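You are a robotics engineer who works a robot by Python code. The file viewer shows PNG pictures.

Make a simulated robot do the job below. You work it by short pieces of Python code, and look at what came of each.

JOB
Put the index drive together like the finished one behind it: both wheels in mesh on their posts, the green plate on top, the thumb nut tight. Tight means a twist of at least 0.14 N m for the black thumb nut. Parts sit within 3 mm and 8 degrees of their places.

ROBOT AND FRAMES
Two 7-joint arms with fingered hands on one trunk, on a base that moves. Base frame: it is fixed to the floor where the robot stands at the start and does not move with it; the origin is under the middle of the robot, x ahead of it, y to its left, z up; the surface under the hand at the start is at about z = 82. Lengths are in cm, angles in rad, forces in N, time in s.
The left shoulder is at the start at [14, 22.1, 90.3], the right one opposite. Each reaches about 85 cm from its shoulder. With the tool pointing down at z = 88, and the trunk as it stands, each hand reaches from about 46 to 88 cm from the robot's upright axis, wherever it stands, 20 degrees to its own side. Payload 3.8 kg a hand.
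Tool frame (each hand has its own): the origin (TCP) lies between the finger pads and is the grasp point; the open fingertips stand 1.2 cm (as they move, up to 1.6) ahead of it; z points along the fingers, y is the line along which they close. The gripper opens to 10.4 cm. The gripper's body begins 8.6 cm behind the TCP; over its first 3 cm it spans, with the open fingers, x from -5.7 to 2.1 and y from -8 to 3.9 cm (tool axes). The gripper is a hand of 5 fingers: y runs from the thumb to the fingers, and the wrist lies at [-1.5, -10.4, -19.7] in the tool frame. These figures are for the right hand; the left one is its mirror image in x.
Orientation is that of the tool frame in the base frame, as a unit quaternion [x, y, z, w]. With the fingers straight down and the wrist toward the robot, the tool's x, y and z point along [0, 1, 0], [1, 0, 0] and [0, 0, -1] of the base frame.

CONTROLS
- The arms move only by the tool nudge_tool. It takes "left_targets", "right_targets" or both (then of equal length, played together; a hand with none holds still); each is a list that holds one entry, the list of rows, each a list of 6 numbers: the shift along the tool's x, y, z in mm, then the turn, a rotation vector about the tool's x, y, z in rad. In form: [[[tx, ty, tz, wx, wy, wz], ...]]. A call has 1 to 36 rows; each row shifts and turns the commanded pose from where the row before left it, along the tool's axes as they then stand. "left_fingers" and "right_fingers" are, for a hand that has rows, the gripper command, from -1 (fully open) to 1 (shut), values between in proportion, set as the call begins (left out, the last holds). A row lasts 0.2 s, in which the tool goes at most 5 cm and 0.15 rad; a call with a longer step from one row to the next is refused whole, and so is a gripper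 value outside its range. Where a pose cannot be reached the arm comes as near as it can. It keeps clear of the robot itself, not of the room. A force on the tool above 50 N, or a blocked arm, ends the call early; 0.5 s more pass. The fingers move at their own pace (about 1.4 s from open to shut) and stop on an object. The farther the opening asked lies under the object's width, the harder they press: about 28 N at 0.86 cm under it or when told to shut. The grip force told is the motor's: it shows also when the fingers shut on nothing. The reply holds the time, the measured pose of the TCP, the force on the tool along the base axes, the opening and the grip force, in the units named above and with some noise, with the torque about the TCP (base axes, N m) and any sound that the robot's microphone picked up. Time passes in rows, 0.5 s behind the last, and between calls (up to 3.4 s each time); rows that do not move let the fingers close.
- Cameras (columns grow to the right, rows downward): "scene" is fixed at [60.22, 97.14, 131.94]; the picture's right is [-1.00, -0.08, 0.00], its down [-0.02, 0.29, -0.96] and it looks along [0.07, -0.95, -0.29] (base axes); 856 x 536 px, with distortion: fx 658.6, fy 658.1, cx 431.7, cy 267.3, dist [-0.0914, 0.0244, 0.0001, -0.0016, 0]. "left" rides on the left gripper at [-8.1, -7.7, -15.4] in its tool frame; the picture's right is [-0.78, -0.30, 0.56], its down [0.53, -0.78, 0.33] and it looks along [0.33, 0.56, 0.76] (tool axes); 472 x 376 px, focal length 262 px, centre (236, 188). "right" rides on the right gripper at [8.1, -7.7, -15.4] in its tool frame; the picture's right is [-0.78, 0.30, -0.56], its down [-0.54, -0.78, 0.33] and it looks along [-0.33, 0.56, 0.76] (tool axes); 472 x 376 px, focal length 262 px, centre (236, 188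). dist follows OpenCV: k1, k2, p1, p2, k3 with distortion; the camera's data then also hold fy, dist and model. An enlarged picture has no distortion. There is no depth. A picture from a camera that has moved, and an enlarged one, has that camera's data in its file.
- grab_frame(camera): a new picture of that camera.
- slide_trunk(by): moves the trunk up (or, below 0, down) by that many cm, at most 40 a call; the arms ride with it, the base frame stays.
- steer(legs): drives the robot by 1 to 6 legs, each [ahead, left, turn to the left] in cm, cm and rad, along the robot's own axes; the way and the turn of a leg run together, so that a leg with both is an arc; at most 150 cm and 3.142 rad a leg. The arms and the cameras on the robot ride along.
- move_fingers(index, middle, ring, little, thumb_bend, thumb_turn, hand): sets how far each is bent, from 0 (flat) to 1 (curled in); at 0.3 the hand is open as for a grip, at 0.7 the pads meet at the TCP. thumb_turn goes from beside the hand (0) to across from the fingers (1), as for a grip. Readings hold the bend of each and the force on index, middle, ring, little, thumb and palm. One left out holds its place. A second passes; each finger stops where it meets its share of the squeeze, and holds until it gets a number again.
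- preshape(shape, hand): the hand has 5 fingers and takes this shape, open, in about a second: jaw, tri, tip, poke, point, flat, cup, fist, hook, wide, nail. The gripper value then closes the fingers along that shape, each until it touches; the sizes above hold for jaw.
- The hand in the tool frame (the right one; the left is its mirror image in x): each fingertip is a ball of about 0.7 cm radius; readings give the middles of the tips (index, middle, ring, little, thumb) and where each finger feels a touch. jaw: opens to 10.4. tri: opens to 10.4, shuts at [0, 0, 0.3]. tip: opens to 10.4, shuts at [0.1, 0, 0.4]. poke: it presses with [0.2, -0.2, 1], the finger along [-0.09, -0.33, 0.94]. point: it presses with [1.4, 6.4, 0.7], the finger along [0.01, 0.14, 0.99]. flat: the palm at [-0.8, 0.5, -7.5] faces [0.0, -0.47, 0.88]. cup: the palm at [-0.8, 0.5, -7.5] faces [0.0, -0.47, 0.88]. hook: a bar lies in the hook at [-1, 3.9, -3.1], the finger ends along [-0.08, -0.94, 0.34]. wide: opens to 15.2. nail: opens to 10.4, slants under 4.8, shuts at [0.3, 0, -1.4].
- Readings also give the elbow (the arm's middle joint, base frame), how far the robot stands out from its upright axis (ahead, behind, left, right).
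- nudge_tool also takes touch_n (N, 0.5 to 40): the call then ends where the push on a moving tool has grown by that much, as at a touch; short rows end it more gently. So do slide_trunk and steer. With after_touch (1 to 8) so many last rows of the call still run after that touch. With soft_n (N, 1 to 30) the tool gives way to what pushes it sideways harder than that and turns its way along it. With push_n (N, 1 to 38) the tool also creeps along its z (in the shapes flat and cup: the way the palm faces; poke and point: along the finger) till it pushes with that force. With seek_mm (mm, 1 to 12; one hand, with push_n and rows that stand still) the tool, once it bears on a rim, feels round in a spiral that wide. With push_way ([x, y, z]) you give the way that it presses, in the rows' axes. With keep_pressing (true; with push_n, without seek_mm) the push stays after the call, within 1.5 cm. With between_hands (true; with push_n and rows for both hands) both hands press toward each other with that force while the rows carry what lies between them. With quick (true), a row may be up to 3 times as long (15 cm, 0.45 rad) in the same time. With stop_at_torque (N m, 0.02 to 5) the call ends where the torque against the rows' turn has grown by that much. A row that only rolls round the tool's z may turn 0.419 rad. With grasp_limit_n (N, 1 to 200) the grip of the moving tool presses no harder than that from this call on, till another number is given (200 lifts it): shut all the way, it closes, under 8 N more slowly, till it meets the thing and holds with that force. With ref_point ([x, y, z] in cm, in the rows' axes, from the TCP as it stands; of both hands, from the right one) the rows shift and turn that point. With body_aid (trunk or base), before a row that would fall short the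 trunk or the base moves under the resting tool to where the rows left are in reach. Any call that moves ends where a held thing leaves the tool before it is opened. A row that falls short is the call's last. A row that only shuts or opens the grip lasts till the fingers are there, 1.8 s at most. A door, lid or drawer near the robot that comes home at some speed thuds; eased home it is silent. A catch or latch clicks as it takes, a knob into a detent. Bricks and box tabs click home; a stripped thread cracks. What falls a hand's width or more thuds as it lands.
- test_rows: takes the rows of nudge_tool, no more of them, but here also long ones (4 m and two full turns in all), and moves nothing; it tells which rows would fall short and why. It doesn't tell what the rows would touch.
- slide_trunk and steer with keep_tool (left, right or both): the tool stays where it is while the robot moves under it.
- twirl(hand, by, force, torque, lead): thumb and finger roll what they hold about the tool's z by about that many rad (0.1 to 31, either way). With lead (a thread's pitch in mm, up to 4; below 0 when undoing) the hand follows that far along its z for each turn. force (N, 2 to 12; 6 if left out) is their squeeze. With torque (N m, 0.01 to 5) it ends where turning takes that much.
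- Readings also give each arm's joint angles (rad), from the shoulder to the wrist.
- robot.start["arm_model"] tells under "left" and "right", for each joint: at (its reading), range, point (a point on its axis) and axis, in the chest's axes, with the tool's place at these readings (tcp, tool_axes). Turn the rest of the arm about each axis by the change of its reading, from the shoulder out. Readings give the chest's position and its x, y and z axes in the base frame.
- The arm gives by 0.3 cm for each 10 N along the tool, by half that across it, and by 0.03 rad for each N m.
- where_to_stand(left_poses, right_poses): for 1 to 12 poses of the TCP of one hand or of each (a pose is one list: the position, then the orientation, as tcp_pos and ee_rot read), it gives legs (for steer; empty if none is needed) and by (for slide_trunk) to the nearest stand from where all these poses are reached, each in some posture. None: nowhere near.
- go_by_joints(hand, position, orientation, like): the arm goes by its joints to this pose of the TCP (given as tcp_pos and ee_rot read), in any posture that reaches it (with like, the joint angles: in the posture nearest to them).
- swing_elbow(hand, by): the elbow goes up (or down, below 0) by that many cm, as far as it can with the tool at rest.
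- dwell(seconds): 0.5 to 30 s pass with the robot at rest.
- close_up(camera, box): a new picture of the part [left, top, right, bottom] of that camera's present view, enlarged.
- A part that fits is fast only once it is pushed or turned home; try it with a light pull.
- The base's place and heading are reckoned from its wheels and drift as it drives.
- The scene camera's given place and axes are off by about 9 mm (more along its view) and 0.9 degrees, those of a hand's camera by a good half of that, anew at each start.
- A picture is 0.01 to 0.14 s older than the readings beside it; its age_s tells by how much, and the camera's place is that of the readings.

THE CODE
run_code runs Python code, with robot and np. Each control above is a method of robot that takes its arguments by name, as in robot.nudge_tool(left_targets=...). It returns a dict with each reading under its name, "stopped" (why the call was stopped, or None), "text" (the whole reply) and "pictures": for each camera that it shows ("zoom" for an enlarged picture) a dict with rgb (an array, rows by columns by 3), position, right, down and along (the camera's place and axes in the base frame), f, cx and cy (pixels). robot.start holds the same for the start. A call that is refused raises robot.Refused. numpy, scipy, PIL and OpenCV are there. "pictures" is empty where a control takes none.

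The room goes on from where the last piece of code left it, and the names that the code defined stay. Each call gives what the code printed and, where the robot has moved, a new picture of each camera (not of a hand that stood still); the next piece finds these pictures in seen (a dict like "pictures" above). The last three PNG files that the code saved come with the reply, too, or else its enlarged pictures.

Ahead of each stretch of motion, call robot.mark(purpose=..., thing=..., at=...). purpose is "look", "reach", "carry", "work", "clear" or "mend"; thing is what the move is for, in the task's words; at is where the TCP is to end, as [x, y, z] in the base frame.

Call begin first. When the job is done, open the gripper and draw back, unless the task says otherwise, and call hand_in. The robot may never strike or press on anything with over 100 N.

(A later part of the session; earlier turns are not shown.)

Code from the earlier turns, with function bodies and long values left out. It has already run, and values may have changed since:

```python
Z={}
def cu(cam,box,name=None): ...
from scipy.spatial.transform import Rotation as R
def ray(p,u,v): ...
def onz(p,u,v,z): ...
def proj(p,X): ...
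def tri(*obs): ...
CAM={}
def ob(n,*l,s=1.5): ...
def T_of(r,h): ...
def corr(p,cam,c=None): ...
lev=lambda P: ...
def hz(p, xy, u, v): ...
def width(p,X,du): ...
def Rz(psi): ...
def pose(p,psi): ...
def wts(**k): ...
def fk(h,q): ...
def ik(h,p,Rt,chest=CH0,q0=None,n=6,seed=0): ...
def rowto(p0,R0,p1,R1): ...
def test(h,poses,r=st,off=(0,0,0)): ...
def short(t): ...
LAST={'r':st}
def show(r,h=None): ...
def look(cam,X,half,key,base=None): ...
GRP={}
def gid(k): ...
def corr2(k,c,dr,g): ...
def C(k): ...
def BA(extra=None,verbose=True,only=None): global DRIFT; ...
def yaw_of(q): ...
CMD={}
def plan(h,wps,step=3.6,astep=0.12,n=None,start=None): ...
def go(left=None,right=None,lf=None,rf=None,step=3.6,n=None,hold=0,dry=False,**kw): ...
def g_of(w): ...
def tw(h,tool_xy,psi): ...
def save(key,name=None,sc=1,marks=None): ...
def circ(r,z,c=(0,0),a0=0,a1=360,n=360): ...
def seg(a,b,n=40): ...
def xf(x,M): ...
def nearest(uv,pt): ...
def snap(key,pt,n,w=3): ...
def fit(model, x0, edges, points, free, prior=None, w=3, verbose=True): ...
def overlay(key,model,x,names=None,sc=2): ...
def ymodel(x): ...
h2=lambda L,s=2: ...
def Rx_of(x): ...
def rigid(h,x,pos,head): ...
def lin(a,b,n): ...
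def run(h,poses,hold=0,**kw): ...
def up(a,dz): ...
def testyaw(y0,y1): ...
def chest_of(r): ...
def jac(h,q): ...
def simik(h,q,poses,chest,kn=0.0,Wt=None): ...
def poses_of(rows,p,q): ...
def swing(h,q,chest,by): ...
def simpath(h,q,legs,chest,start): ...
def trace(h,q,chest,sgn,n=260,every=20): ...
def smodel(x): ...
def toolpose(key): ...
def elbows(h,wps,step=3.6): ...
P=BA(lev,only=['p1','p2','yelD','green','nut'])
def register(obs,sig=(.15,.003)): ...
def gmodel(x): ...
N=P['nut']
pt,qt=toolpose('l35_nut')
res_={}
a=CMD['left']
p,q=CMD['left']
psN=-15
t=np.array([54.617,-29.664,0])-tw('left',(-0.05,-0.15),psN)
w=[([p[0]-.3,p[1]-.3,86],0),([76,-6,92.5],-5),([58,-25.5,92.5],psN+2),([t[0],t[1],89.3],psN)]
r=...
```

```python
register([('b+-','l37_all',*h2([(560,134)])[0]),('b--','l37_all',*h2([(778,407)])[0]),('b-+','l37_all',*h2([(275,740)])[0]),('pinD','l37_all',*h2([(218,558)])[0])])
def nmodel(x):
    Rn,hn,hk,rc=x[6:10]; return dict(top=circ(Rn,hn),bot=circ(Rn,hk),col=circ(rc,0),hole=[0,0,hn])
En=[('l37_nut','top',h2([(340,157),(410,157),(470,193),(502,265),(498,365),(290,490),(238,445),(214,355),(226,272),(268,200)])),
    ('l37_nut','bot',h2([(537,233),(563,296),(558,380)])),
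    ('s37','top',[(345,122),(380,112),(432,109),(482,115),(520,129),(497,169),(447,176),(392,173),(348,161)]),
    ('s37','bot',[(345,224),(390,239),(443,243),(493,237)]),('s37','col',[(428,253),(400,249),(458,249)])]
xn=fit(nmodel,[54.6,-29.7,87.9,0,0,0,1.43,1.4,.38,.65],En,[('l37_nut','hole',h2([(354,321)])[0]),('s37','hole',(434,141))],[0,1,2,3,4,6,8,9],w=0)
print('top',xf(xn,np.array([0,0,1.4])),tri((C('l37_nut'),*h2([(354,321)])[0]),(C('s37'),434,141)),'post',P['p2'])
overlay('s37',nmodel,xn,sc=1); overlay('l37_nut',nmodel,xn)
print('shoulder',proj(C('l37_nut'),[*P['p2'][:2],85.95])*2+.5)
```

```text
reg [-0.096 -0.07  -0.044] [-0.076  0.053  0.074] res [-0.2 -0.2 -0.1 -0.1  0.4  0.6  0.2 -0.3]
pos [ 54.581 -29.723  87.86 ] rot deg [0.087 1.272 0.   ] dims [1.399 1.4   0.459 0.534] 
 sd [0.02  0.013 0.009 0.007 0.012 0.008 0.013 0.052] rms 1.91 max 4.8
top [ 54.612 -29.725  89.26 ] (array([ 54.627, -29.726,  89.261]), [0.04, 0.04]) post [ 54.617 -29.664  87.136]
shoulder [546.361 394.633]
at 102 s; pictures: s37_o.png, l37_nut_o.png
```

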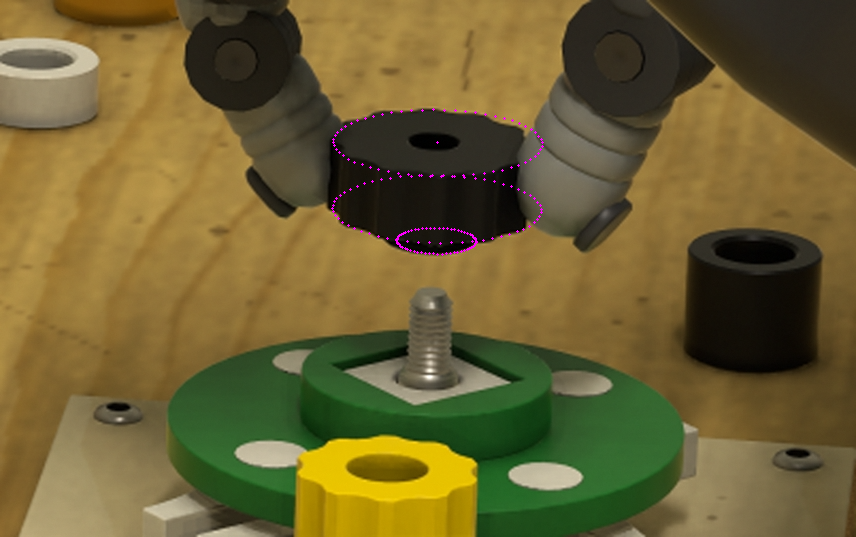

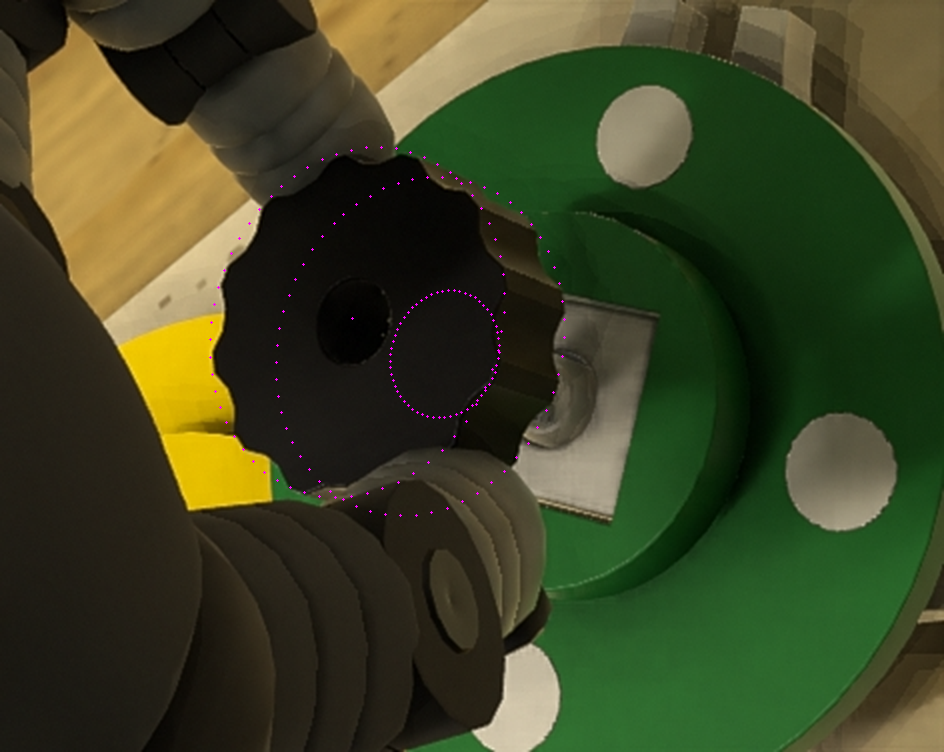

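```python
xn2=np.r_[54.68,-29.72,87.86,0,np.radians(-1.0),0]
A=rigid('left',xn2,[54.617,-29.664,87.45],0)
r=run('left',[A]+lin(A,up(A,-0.75),5),touch_n=2.5)
print(r['left_fingertips'],r['left_finger forces'])
look('left',[54.6,-29.6,87.5],3.2,'l38_nut'); look('scene',[54.7,-29.5,87.5],3.2,'s38')
```

```text
err [-0.117 -0.041  0.022]
stopped: None t 104.0
left [ 54.62 -29.64  88.16] yaw -15.12 zaxis [-0.018  0.001 -1.   ] F [-0.8, -0.2, -0.2] M [0.0, -0.04, 0.02] open 2.38 grip 7.8
[[-0.02, 1.63, 0.39], [0.9, -0.21, -5.87], [2.46, -0.5, -6.58], [3.73, -0.51, -7.08], [0.06, -2.12, 0.28]] [7.4, 0.0, 0.1, 0.0, 7.3, 0.1]
l38_nut {'h15A+W': (1.0, 177.4), 'h15C+W': (425.5, 164.5), 'h15C-W': (402.0, 281.3), 'h15hole': (138.2, 156.5), 'p2': (247.8, 189.1)}
s38 {'b+-': (118.2, 409.2), 'b--': (797.7, 455.8), 'blk1': (754.2, 250.5), 'h15A+W': (216.2, 265.7), 'h15B+W': (671.2, 263.0), 'h15B-W': (571.2, 291.4), 'h15C+W': (628.9, 107.5), 'h15C-W': (706.7, 140.8), 'h15hole': (429.6, 94.7), 'p1': (386.3, 509.2), 'p2': (432.1, 292.9), 'wr2': (36.2, 59.0), 'yelD': (387.3, 467.8)}
at 104 s; pictures: scene, left, 314_zoom.png, 316_zoom.png
```

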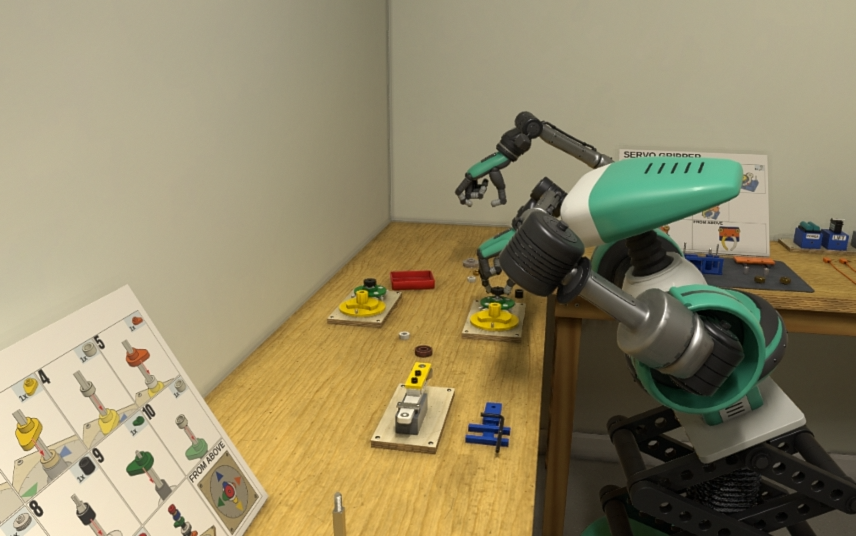

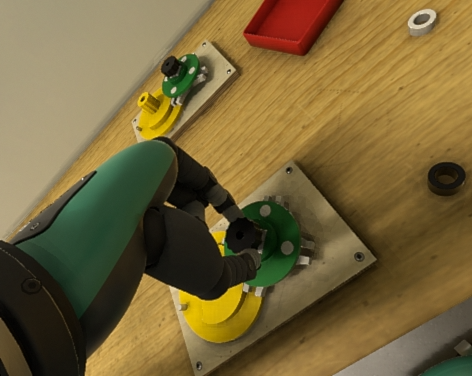

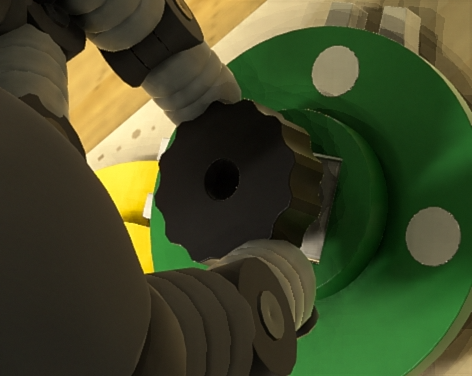

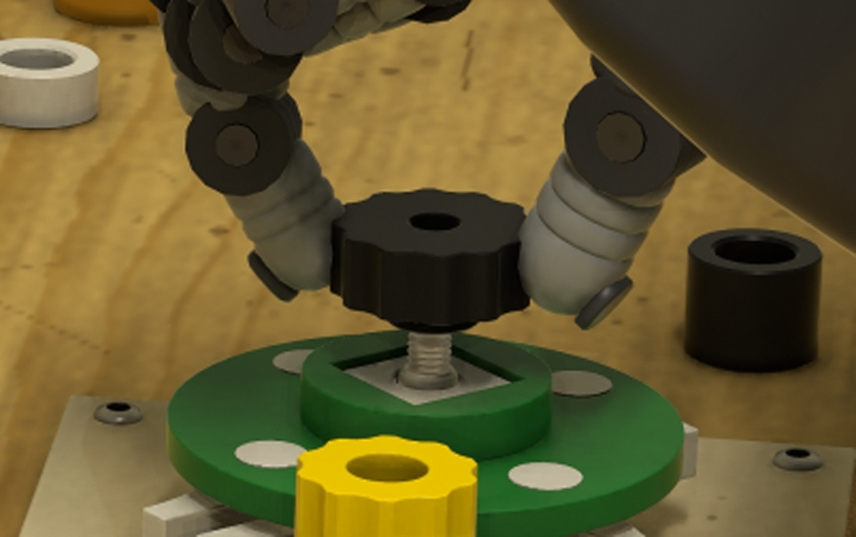

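```python
a=CMD['left']
r=run('left',lin(a,up(a,-0.6),6),touch_n=2.5)
print(r['left_fingertips'],r['left_finger forces'])
look('scene',[54.7,-29.5,87.5],3.2,'s39')
```

```text
err [ 0.063 -0.061  0.512]
stopped: stopped in row 4 (left hand): the force on the tool changed by as much as was asked; the commanded pose now lies on the row's line, as far along as the tool got t 105.2
left [ 54.8  -29.66  88.05] yaw -15.12 zaxis [-0.018  0.001 -1.   ] F [-0.2, 0.9, -1.5] M [-0.01, -0.02, 0.0] open 2.4 grip 7.4
[[-0.02, 1.63, 0.39], [0.9, -0.21, -5.87], [2.46, -0.5, -6.58], [3.73, -0.51, -7.08], [0.06, -2.12, 0.28]] [6.8, 0.0, 0.0, 0.0, 7.2, 0.0]
s39 {'b+-': (118.2, 409.2), 'b--': (797.7, 455.8), 'blk1': (754.2, 250.5), 'h15A+W': (216.2, 265.7), 'h15B+W': (671.2, 263.0), 'h15B-W': (571.2, 291.4), 'h15C+W': (628.9, 107.5), 'h15C-W': (706.7, 140.8), 'h15hole': (429.6, 94.7), 'p1': (386.3, 509.2), 'p2': (432.1, 292.9), 'wr2': (36.2, 59.0), 'yelD': (387.3, 467.8)}
at 105 s; pictures: scene, 320_zoom.png
```

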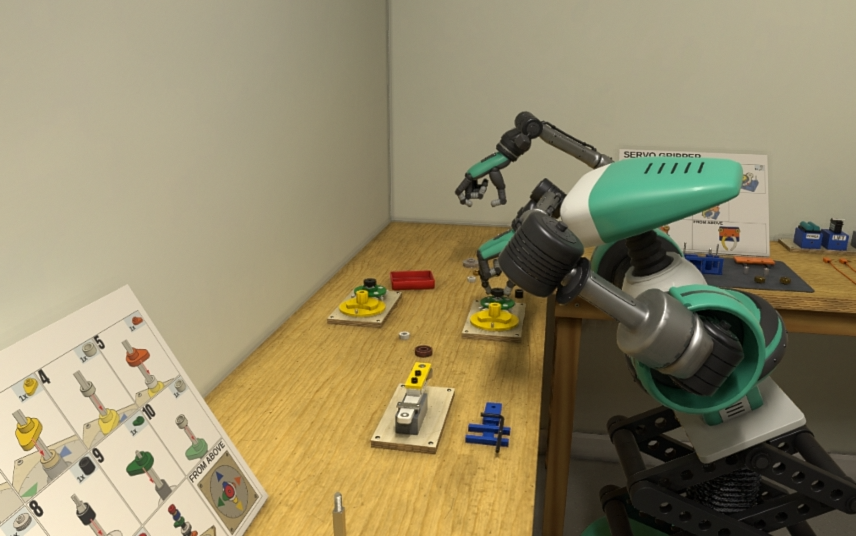

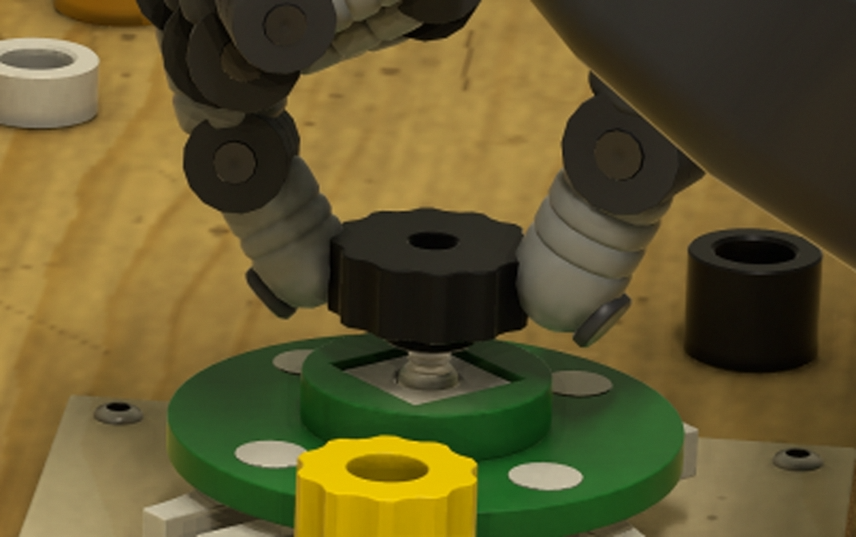

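```python
robot.mark(purpose='work',thing='thumb nut',at=[54.7,-29.7,87.6])
r=show(robot.twirl(hand='left',by=6.3,force=6,torque=0.1,lead=1.25),'left')
print([l for l in r['text'].split('\n') if not l.startswith(('right'))])
look('scene',[54.7,-29.5,87.5],3.2,'s40'); look('left',[54.6,-29.6,87.2],3.2,'l40_nut')
```

```text
stopped: None t 127.7
left [ 54.65 -29.7   87.78] yaw -15.12 zaxis [-0.018  0.001 -1.   ] F [1.0, -0.1, -1.4] M [0.01, 0.0, 0.01] open 3.47 grip 0.1
['time: 127.7', 'left_tcp_pos: [54.65, -29.7, 87.78]', 'left_ee_rot: [0.794, 0.608, -0.007, -0.006]', 'left_contact_force: [1.0, -0.1, -1.4]', 'left_moment: [0.01, 0.0, 0.01]', 'left_opening: 3.47', 'left_gripper_force: 0.1', 'left_shape: tip', 'left_bend: [0.59, 0.96, 0.97, 0.99, 0.56, 1.0]', 'left_finger forces: [0.0, 0.1, 0.0, 0.1, 0.1, 0.0]', 'left_fingertips: [[-0.21, 2.14, 0.38], [0.92, -0.34, -5.11], [2.53, -0.6, -5.93], [3.73, -0.63, -6.58], [0.08, -2.47, 0.21]]', 'left_joint angles: [2.583, 0.131, -1.45, 1.894, 1.51, -1.546, 1.543]', 'left_elbow: [50.05, 7.04, 106.2]', 'trunk travel left (down, up): [-2.9, 42.7]', 'robot x, y, heading: [11.37, -16.11, -0.001]', 'stands out: [53.4, 35.6, 36.4, 55.7]', 'chest position: [21.71, -16.02, 92.78]', 'chest axes: [[0.8904, -0.0009, -0.4551], [0.001, 1.0, 0.0001], [0.4551, -0.0006, 0.8904]]', 'stops so far: 1', 'fingers rolled: 6.283', 'strokes: 11']
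s40 {'b+-': (118.2, 409.2), 'b--': (797.7, 455.8), 'blk1': (754.2, 250.5), 'h15A+W': (216.2, 265.7), 'h15B+W': (671.2, 263.0), 'h15B-W': (571.2, 291.4), 'h15C+W': (628.9, 107.5), 'h15C-W': (706.7, 140.8), 'h15hole': (429.6, 94.7), 'p1': (386.3, 509.2), 'p2': (432.1, 292.9), 'wr2': (36.2, 59.0), 'yelD': (387.3, 467.8)}
l40_nut {'h15C+W': (418.4, 159.7), 'h15C-W': (394.7, 277.3), 'h15hole': (129.8, 151.4), 'p2': (240.3, 184.2)}
at 128 s; pictures: scene, left, 324_zoom.png, 326_zoom.png
```

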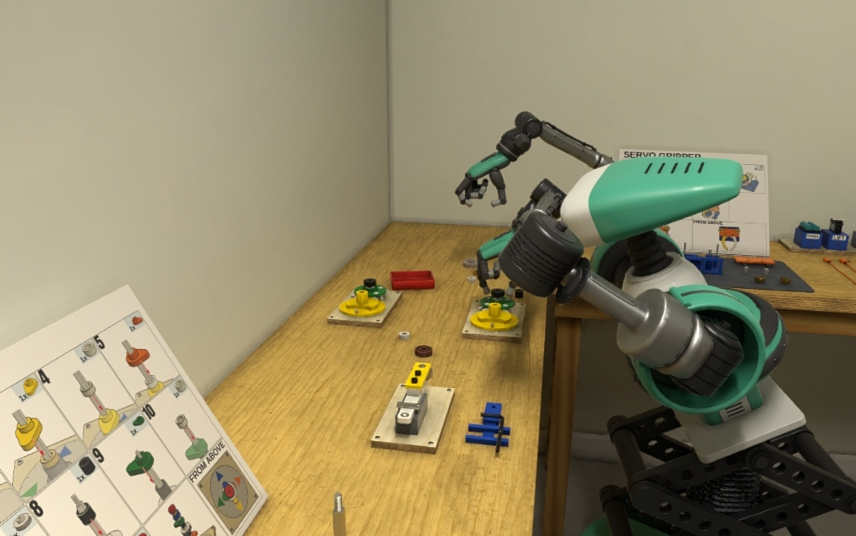

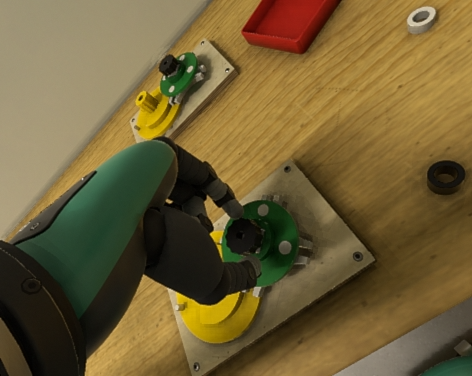

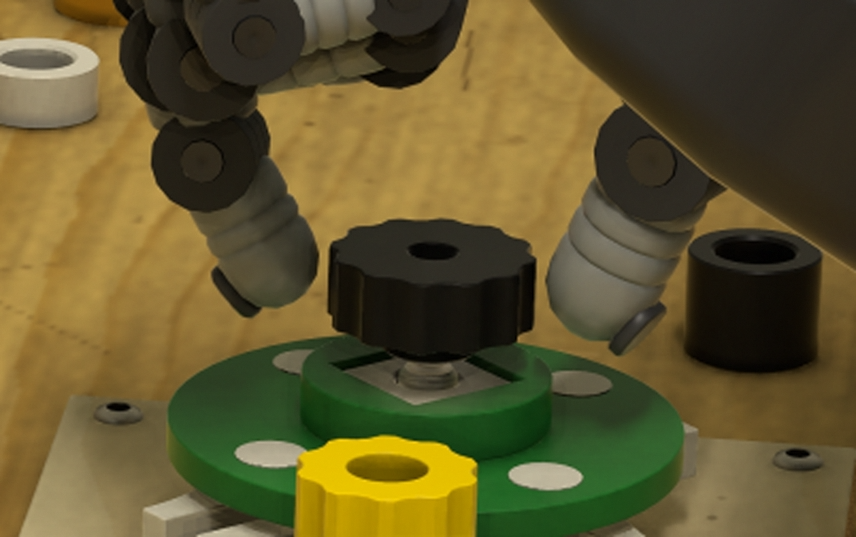

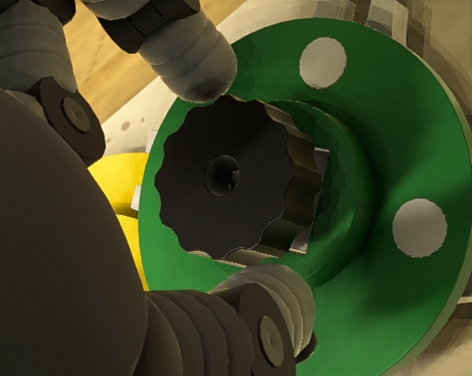

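```python
r=show(robot.twirl(hand='left',by=17,force=8,torque=0.2,lead=1.25),'left')
print([l for l in r['text'].split('\n') if not l.startswith(('right'))])
look('scene',[54.7,-29.5,87.5],3.2,'s41'); look('left',[54.6,-29.6,87.2],3.2,'l41_nut')
```

```text
stopped: the grip shut on nothing t 201.2
left [ 54.07 -28.38  88.6 ] yaw -177.58 zaxis [-0.022 -0.015 -1.   ] F [1.5, 2.2, -0.5] M [0.02, -0.01, -0.02] open 0.0 grip 8.7
['time: 201.2', 'left_tcp_pos: [54.07, -28.38, 88.6]', 'left_ee_rot: [0.722, -0.692, -0.003, 0.013]', 'left_contact_force: [1.5, 2.2, -0.5]', 'left_mean force: [2.62, 3.45, 0.63]', 'left_moment: [0.02, -0.01, -0.02]', 'left_opening: 0.0', 'left_gripper_force: 8.7', 'left_shape: tip', 'left_bend: [0.7, 1.0, 1.0, 1.0, 0.7, 1.0]', 'left_finger forces: [0.1, 0.2, 0.1, 0.0, 0.1, 0.0]', 'left_fingertips: [[-0.22, 0.26, 0.29], [0.89, -0.27, -5.79], [2.54, -0.52, -6.45], [3.67, -0.6, -6.96], [-0.42, -0.79, 0.35]]', 'left_joint angles: [2.166, -0.15, -1.157, 1.117, 2.239, -2.028, -1.504]', 'left_elbow: [53.76, -0.69, 95.4]', 'trunk travel left (down, up): [-2.8, 42.8]', 'robot x, y, heading: [11.37, -16.12, -0.001]', 'stands out: [58.7, 35.6, 36.4, 55.6]', 'chest position: [21.79, -15.97, 92.58]', 'chest axes: [[0.8892, -0.001, -0.4576], [0.0011, 1.0, -0.0001], [0.4576, -0.0004, 0.8892]]', 'stops so far: 1', 'fingers rolled: 16.197', 'strokes: 25', 'stopped: the grip shut on nothing']
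s41 {'b+-': (118.2, 409.2), 'b--': (797.7, 455.8), 'blk1': (754.2, 250.5), 'h15A+W': (216.2, 265.7), 'h15B+W': (671.2, 263.0), 'h15B-W': (571.2, 291.4), 'h15C+W': (628.9, 107.5), 'h15C-W': (706.7, 140.8), 'h15hole': (429.6, 94.7), 'p1': (386.3, 509.2), 'p2': (432.1, 292.9), 'wr2': (36.2, 59.0), 'yelD': (387.3, 467.8)}
l41_nut {'b--': (115.1, 90.4), 'h15A+W': (414.5, 277.0), 'h15C+W': (17.3, 104.1), 'h15C-W': (61.6, 24.2), 'h15hole': (139.5, 163.8), 'p2': (235.9, 191.3)}
at 201 s; pictures: scene, left, 330_zoom.png, 332_zoom.png
```

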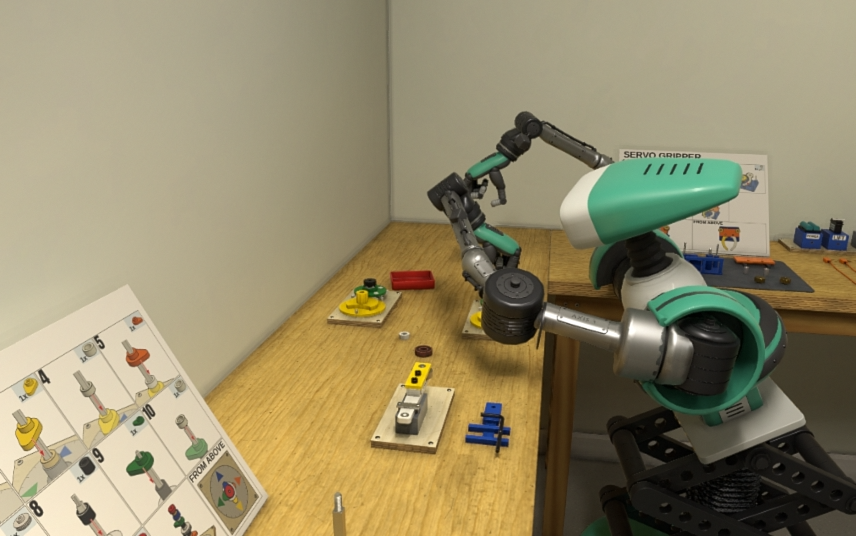

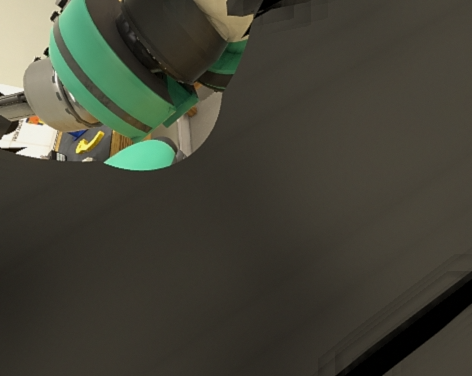

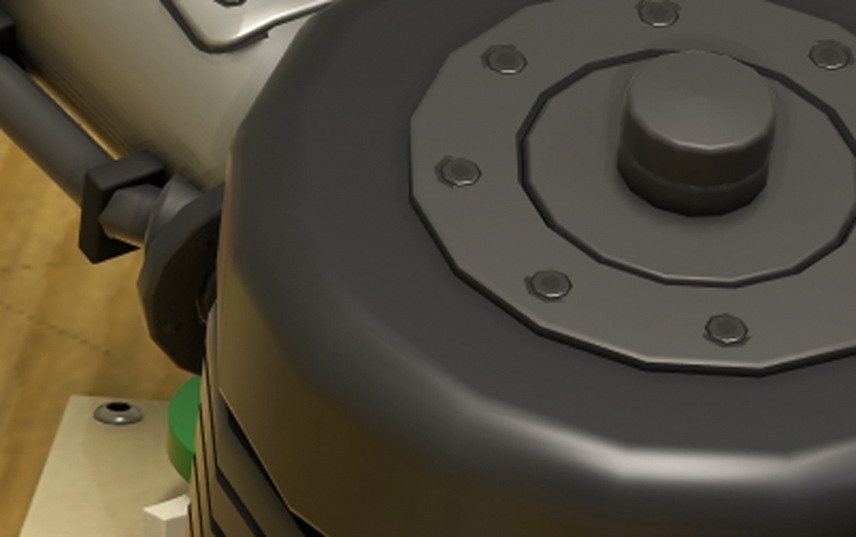

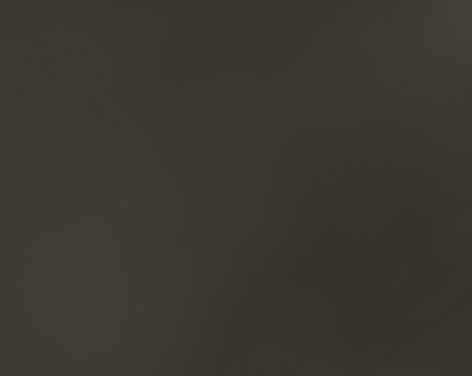

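```python
print(robot.test_rows(left_targets=[[[0.]*6]])['text'])
p,q=T_of(r,'left'); print(p+q.apply(r['left_fingertips'])[[0,4]])
CMD['left']=(p,q)
w=[([54.1,-28.4,90.2],-170),([54.4,-29,91],-120),([54.66,-29.66,91],-20)]
elbows('left',w); go(left=w,dry=True)
```

```text
every row is in reach
left fingertips at the last pose, as now bent (base frame): [[53.8, -28.2, 88.3], [54.5, -29.2, 94.4], [54.8, -30.8, 95.2], [54.9, -31.9, 95.7], [54.8, -27.9, 88.3]]
[[ 53.794 -28.175  88.313]
 [ 54.833 -27.932  88.226]]
left elbow min z 96.0 end [ 46.9   8.2 110.6] [ 2.79  0.17 -1.54  1.86  1.68 -1.38  1.41]
26 rows; every row is in reach
left fingertips at the last pose, as now bent (base frame): [[54.8, -29.9, 90.7], [54.7, -28.7, 96.8], [55.0, -27.2, 97.5], [55.3, -26.0, 98.0], [53.8, -29.8, 90.7]]
at 201 s; pictures: scene
```

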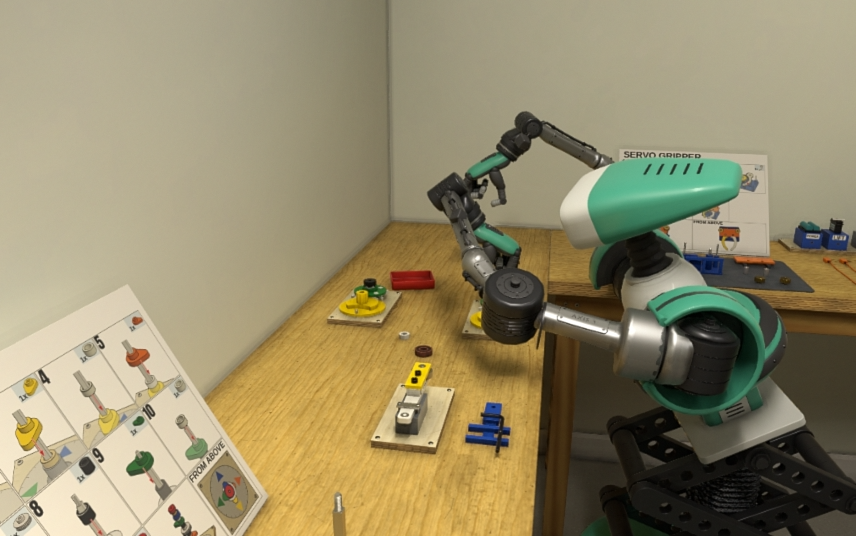

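```python
robot.mark(purpose='mend',thing='thumb nut',at=[54.66,-29.66,90.5])
w=[([54.1,-28.4,90.2],-170),([54.4,-29,90.8],-120),([54.66,-29.66,90.5],-10)]
r=go(left=w,lf=g_of(4.2))
print([l for l in r['text'].split('\n') if not l.startswith(('right'))])
look('scene',[54.8,-28,86],4.2,'s42'); look('left',[54.6,-29.6,87.2],3.4,'l42_nut'); look('left',[54.8,-29,84],10.5,'l42_all')
save('s42'); save('l42_nut',sc=2); save('l42_all',sc=2)
```

```text
left err [ 0.03  0.1  -0.01]
stopped: None t 207.3
left [ 54.69 -29.56  90.49] yaw -9.82 zaxis [ 0.002  0.001 -1.   ] F [0.1, -0.9, -0.1] M [-0.04, 0.01, -0.02] open 4.31 grip 0.0
['time: 207.3', 'left_tcp_pos: [54.69, -29.56, 90.49]', 'left_ee_rot: [0.765, 0.644, 0.001, 0.0]', 'left_contact_force: [0.1, -0.9, -0.1]', 'left_moment: [-0.04, 0.01, -0.02]', 'left_opening: 4.31', 'left_gripper_force: 0.0', 'left_shape: tip', 'left_bend: [0.53, 0.93, 0.95, 0.96, 0.53, 1.0]', 'left_finger forces: [0.1, 0.0, 0.0, 0.0, 0.0, 0.0]', 'left_fingertips: [[-0.01, 2.82, 0.45], [0.94, -0.36, -4.72], [2.43, -0.67, -5.52], [3.7, -0.75, -6.21], [-0.02, -2.87, 0.4]]', 'left_joint angles: [2.611, 0.096, -1.401, 1.836, 1.525, -1.648, 1.593]', 'left_elbow: [50.01, 6.06, 107.08]', "left joints allow a turn about the tool's z of: [2.967, -0.873]", 'trunk travel left (down, up): [-2.8, 42.8]', 'robot x, y, heading: [11.37, -16.11, -0.001]', 'stands out: [53.4, 35.6, 36.4, 55.7]', 'chest position: [21.78, -16.13, 92.65]', 'chest axes: [[0.8901, -0.0008, -0.4558], [0.001, 1.0, 0.0002], [0.4558, -0.0006, 0.8901]]', 'stops so far: 1']
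s42 {'b+-': (171.6, 265.9), 'b--': (745.8, 305.4), 'blk1': (709.0, 131.8), 'h15A+W': (254.4, 144.7), 'h15B+W': (638.9, 142.4), 'h15B-W': (554.4, 166.4), 'h15C+W': (603.1, 11.0), 'h15C-W': (668.9, 39.1), 'h15hole': (434.8, 0.2), 'p1': (398.1, 350.5), 'p2': (436.8, 167.7), 'yelD': (399.0, 315.4)}
l42_nut {'h15A+W': (6.3, 151.5), 'h15C+W': (414.0, 192.5), 'h15C-W': (383.2, 299.6), 'h15hole': (143.3, 155.4), 'p1': (25.5, 343.2), 'p2': (239.5, 186.7), 'yelD': (7.6, 340.7)}
l42_all {'b++': (93.7, 205.6), 'b+-': (293.0, 68.5), 'b-+': (129.9, 356.0), 'b--': (392.1, 219.2), 'bear': (6.7, 186.7), 'h15A+W': (134.5, 160.4), 'h15B+W': (185.6, 261.4), 'h15B-W': (158.9, 246.8), 'h15C+W': (283.4, 175.4), 'h15C-W': (272.2, 214.5), 'h15hole': (184.6, 161.9), 'm-+': (66.4, 19.7), 'p1': (141.5, 230.5), 'p2': (219.7, 173.3), 'pinD': (107.3, 265.1), 'wring': (48.3, 100.8), 'yelD': (135.0, 229.5)}
at 207 s; pictures: scene, left, s42.png, l42_nut.png, l42_all.png
```

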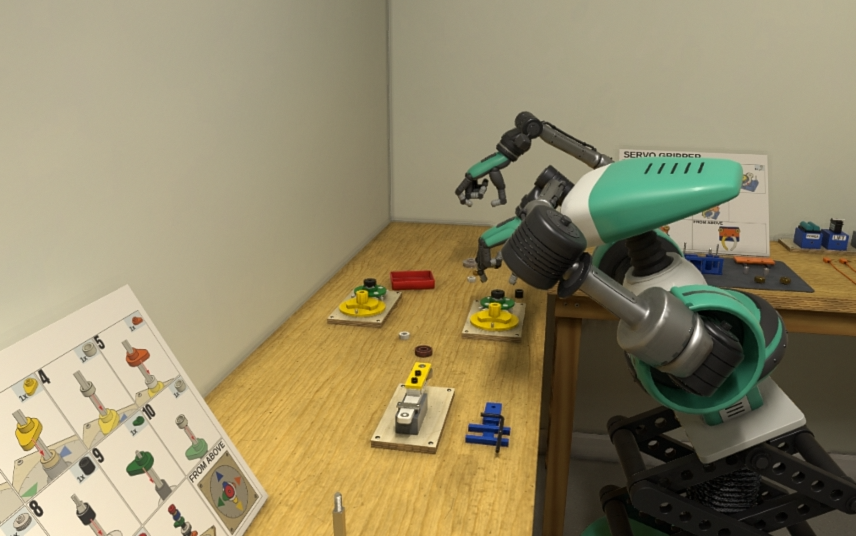

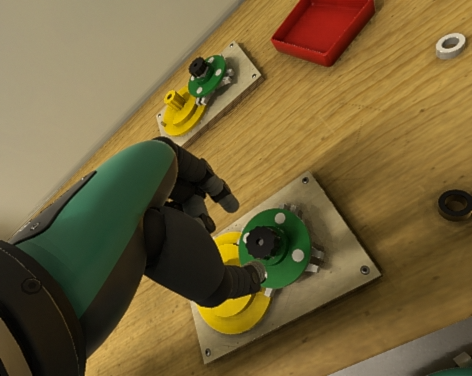

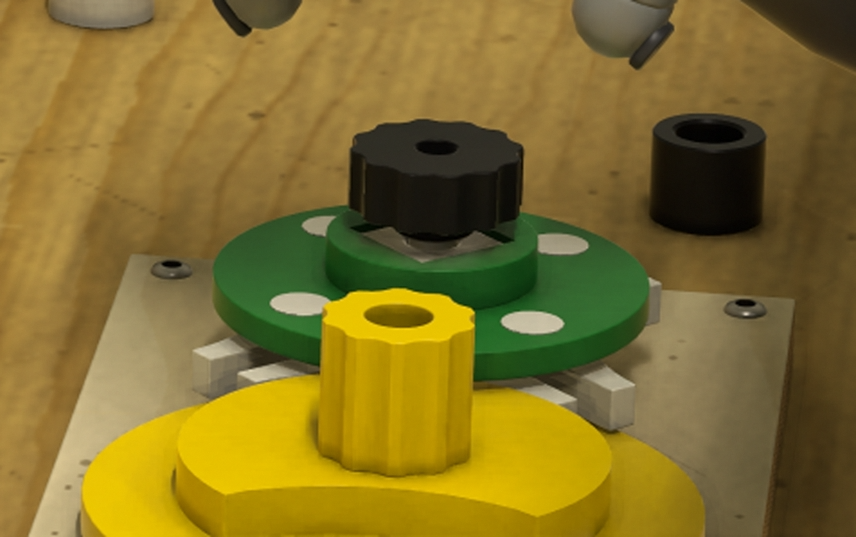

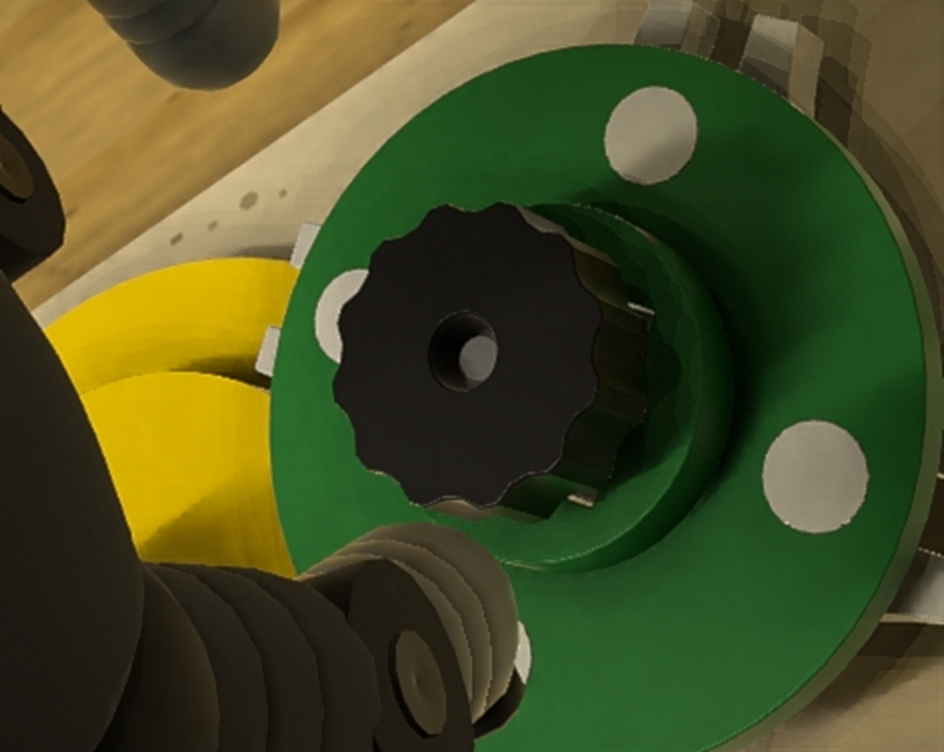

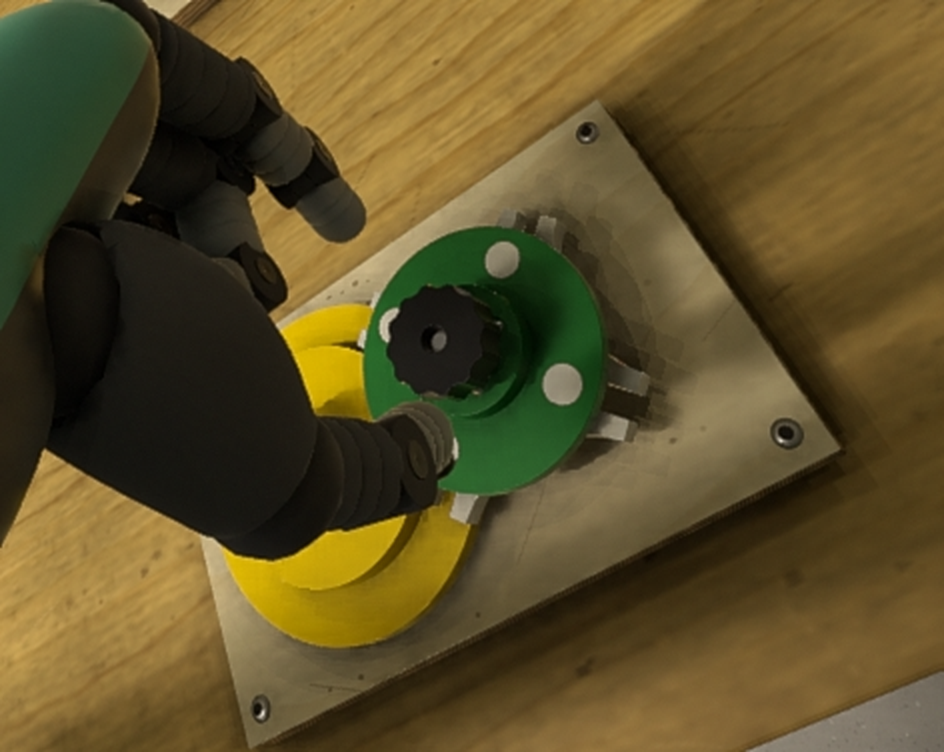

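```python
def intool(key,uv,z):
    p=corr(Z[key],CAM[key]); pt,qt=toolpose(key); g=GRP.get(gid(key),np.zeros(6))
    X=onz(p,*uv,z-g[2]); return qt.inv().apply(X-pt),pt
register([('b+-','l42_all',*h2([(587,132)])[0]),('b--','l42_all',*h2([(787,432)])[0]),('b-+','l42_all',*h2([(261,708)])[0]),('p2','l42_nut',*h2([(478,355)])[0])])
print('nut top',tri((C('l42_nut'),*h2([(463,351)])[0]),(C('s42'),436,147)),'model',P['mnut'])
print('now',intool('l42_nut',h2([(463,351)])[0],87.485)); print('carried',intool('l37_nut',h2([(354,321)])[0],89.26))
print(CMD['left'][0])
```

```text
reg [-0.08   0.103 -0.12 ] [ 0.063  0.02  -0.003] res [-0.1 -0.4 -0.7 -0.1 -0.5 -0.2  0.5  0.3]
nut top (array([ 54.617, -29.672,  87.471]), [0.03, 0.03]) model [ 81.733 -34.913  87.459]
now (array([-0.123,  0.014,  3.056]), array([ 54.663, -29.683,  90.661]))
carried (array([-0.093, -0.06 ,  0.136]), array([ 54.79 , -29.565,  89.44 ]))
[ 54.66 -29.66  90.5 ]
at 207 s; pictures: none, as the robot has not moved
```

```python
p,q=CMD['left']; a=(p+q.apply([-0.03,0.07,0]),q)
robot.mark(purpose='reach',thing='thumb nut',at=list(map(float,a[0]-[0,0,2.97])))
r=run('left',[up(a,-1.2),up(a,-2.2),up(a,-2.75),up(a,-2.97)],touch_n=4)
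r=run('left',[CMD['left']]*6,left_fingers=1,grasp_limit_n=16)
print(r['left_fingertips'],r['left_finger forces'],r.get('left_touch'),r.get('left_mean force'))
look('scene',[54.7,-29.5,87.5],3.2,'s43'); look('left',[54.6,-29.6,87.2],3.2,'l43_nut')
```

```text
err [-0.004  0.082  0.09 ]
stopped: None t 208.9
left [ 54.72 -29.62  87.62] yaw -9.82 zaxis [ 0.004  0.001 -1.   ] F [-0.2, 0.0, -0.1] M [0.0, -0.02, 0.01] open 4.31 grip 0.0
err [-0.014  0.092  0.08 ]
stopped: None t 211.6
left [ 54.71 -29.61  87.61] yaw -9.82 zaxis [ 0.002  0.001 -1.   ] F [0.2, -0.8, -0.2] M [0.02, 0.01, -0.01] open 2.24 grip 16.7
[[-0.08, 1.58, 0.34], [0.87, -0.31, -5.91], [2.51, -0.59, -6.47], [3.63, -0.57, -7.01], [-0.14, -2.08, 0.4]] [13.9, 0.0, 0.0, 0.1, 14.4, 0.0] [[0.0, 1.18, 0.29], None, None, None, [0.01, -1.44, 0.31]] [-0.09, 0.12, 0.0]
s43 {'b+-': (118.2, 409.2), 'b--': (797.7, 455.8), 'blk1': (754.2, 250.5), 'h15A+W': (216.2, 265.7), 'h15B+W': (671.2, 263.0), 'h15B-W': (571.2, 291.4), 'h15C+W': (628.9, 107.5), 'h15C-W': (706.7, 140.8), 'h15hole': (429.6, 94.7), 'p1': (386.3, 509.2), 'p2': (432.1, 292.9), 'wr2': (36.2, 59.0), 'yelD': (387.3, 467.8)}
l43_nut {'h15C+W': (410.1, 186.0), 'h15C-W': (375.0, 302.4), 'h15hole': (125.4, 149.8), 'p1': (24.0, 356.1), 'p2': (239.4, 187.3), 'yelD': (3.2, 353.1)}
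at 212 s; pictures: scene, left, 349_zoom.png, 351_zoom.png
```

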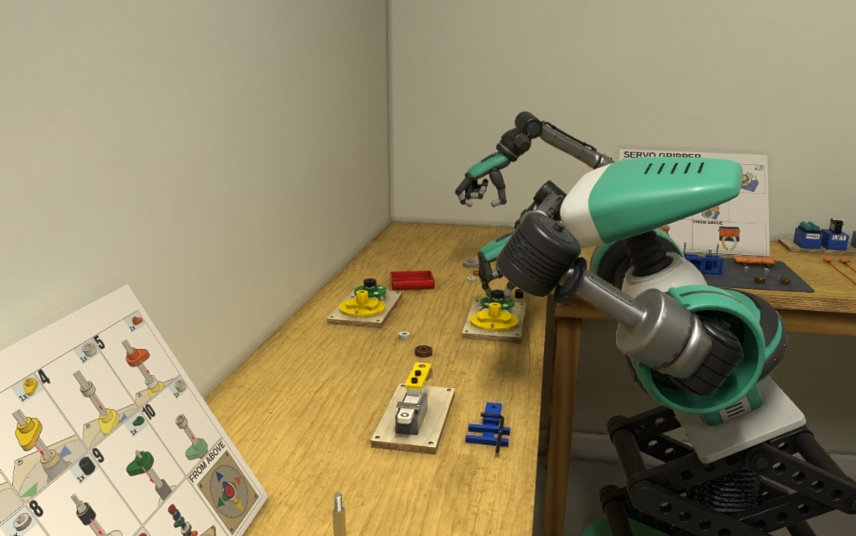

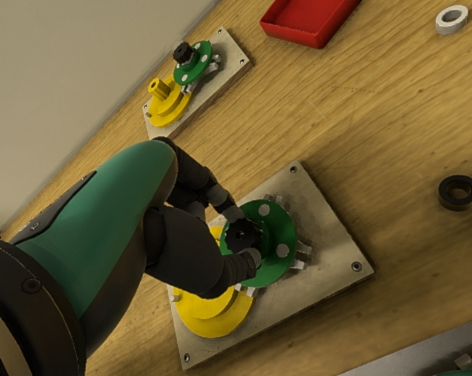

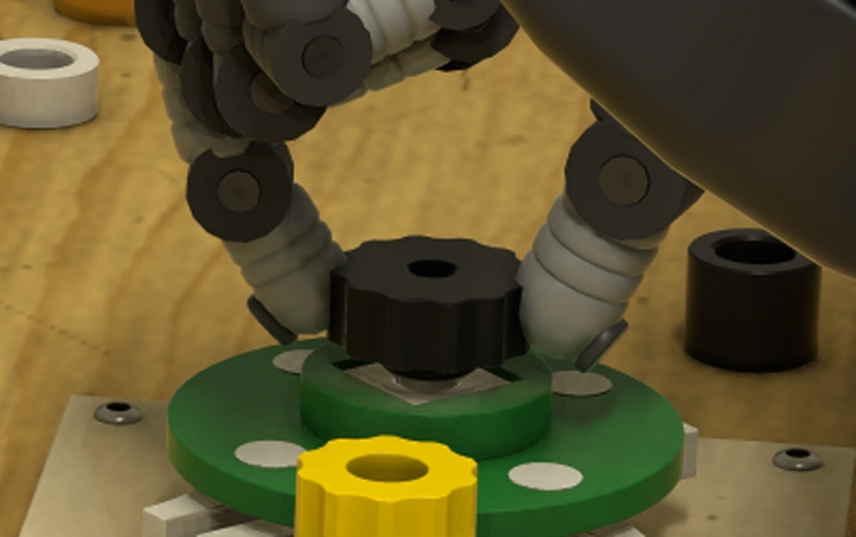

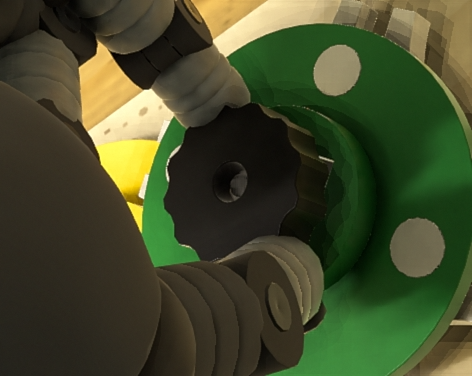

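```python
def turn(dA,n,**kw):
    p,q=CMD['left']; c=p+q.apply([-0.05,-0.12,0])
    ps=[(c+R.from_rotvec([0,0,-dA*t]).apply(p-c),R.from_rotvec([0,0,-dA*t])*q) for t in np.arange(1,n+1)/n]
    r=run('left',ps,**kw)
    if r['stopped']: pm,qm=T_of(r,'left'); CMD['left']=(pm,Rz(yaw_of(qm)))
    print(r['left_fingertips'][0],r['left_fingertips'][4],r['left_finger forces'],r.get('left_touch'),[l for l in r['text'].split('\n') if not l.startswith(('right','left_','trunk','robot','chest','stands'))])
    return r
robot.mark(purpose='work',thing='thumb nut',at=list(map(float,CMD['left'][0])))
r=turn(0.48,12,stop_at_torque=0.19)
look('scene',[54.7,-29.5,87.5],3.2,'s44'); look('left',[54.6,-29.6,87.2],3.2,'l44_nut')
```

```text
err [-0.043  0.163  0.07 ]
stopped: stopped in row 10 (left hand): the torque grew by the amount asked; the commanded pose is now the measured one t 215.4
left [ 54.68 -29.6   87.6 ] yaw -29.90 zaxis [ 0.001  0.003 -1.   ] F [-1.1, -0.8, 1.5] M [-0.01, 0.0, 0.19] open 2.15 grip 15.9
[0.03, 1.75, 0.37] [-0.18, -1.98, 0.34] [13.8, 0.0, 0.1, 0.0, 15.1, 0.1] [[0.01, 1.2, 0.37], None, None, None, [-0.19, -1.42, 0.29]] ['time: 215.4', "left joints allow a turn about the tool's z of: [2.793, -1.222]", 'stops so far: 1', 'stopped in row 10 (left hand): the torque grew by the amount asked; the commanded pose is now the measured one']
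s44 {'b+-': (118.2, 409.2), 'b--': (797.7, 455.8), 'blk1': (754.2, 250.5), 'h15A+W': (216.2, 265.7), 'h15B+W': (671.2, 263.0), 'h15B-W': (571.2, 291.4), 'h15C+W': (628.9, 107.5), 'h15C-W': (706.7, 140.8), 'h15hole': (429.6, 94.7), 'p1': (386.3, 509.2), 'p2': (432.1, 292.9), 'wr2': (36.2, 59.0), 'yelD': (387.3, 467.8)}
l44_nut {'h15C+W': (404.8, 85.4), 'h15C-W': (407.9, 199.8), 'h15hole': (124.3, 151.8), 'p2': (238.8, 184.4)}
at 215 s; pictures: scene, left, 355_zoom.png, 357_zoom.png
```

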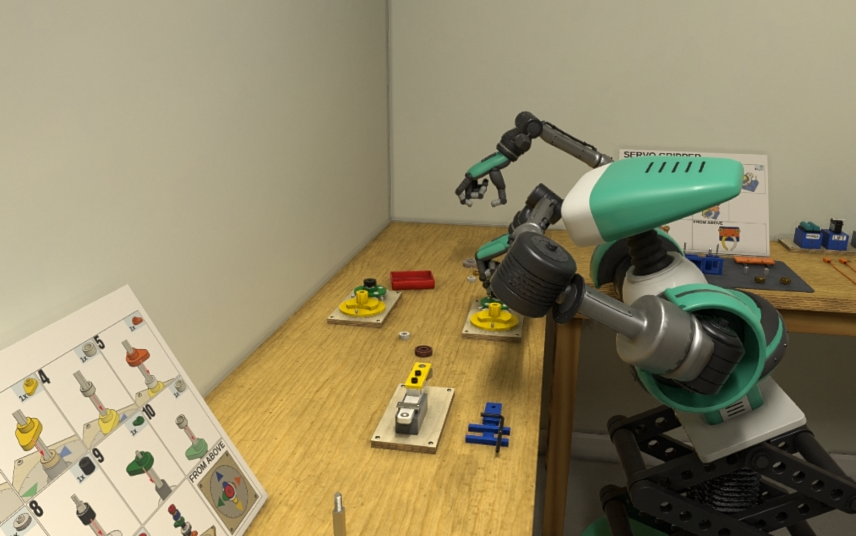

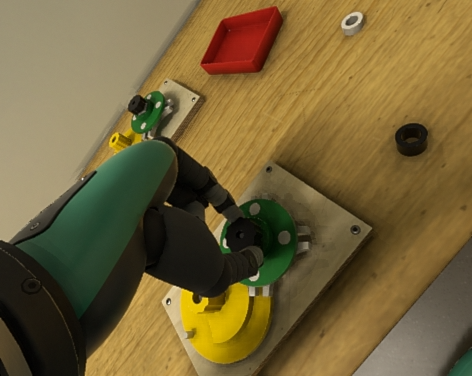

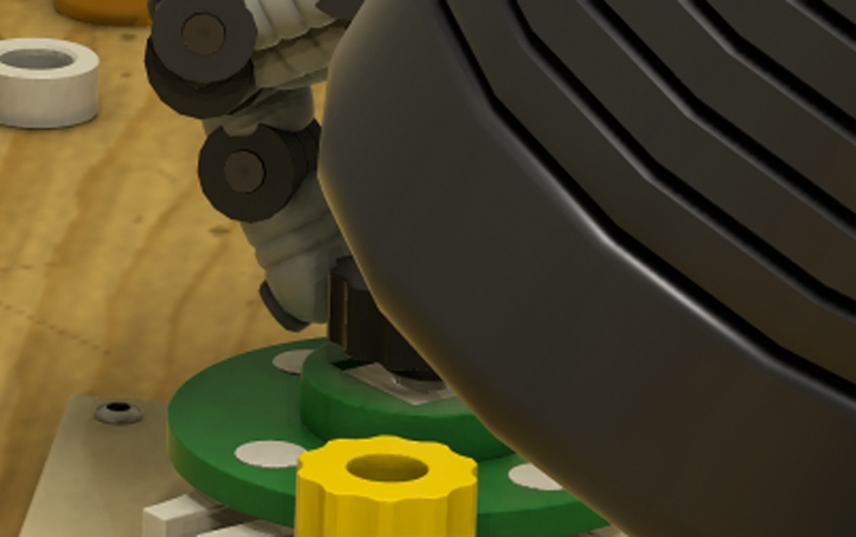

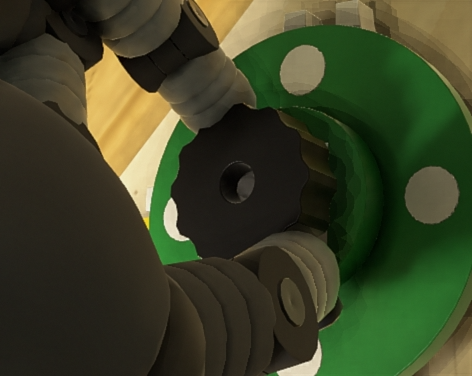

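```python
ms=[]
for i in range(4):
    r=robot.dwell(seconds=0.5); ms.append(r['left_moment'][2]); print(r['left_moment'],r['left_contact_force'],r['left_finger forces'])
print(np.mean(ms)); LAST['r']=r
```

```text
[-0.03, 0.0, 0.19] [-1.4, -0.1, 0.7] [14.3, 0.0, 0.0, 0.1, 15.8, 0.0]
[-0.01, 0.01, 0.24] [-1.5, -0.2, 0.8] [14.3, 0.0, 0.0, 0.1, 15.8, 0.1]
[0.0, 0.0, 0.2] [-2.2, 1.1, 0.9] [14.3, 0.0, 0.0, 0.0, 15.9, 0.1]
[-0.01, 0.01, 0.19] [-1.7, -0.7, 0.0] [14.4, 0.0, 0.0, 0.0, 15.9, 0.1]
0.20500000000000002
at 217 s; pictures: scene
```

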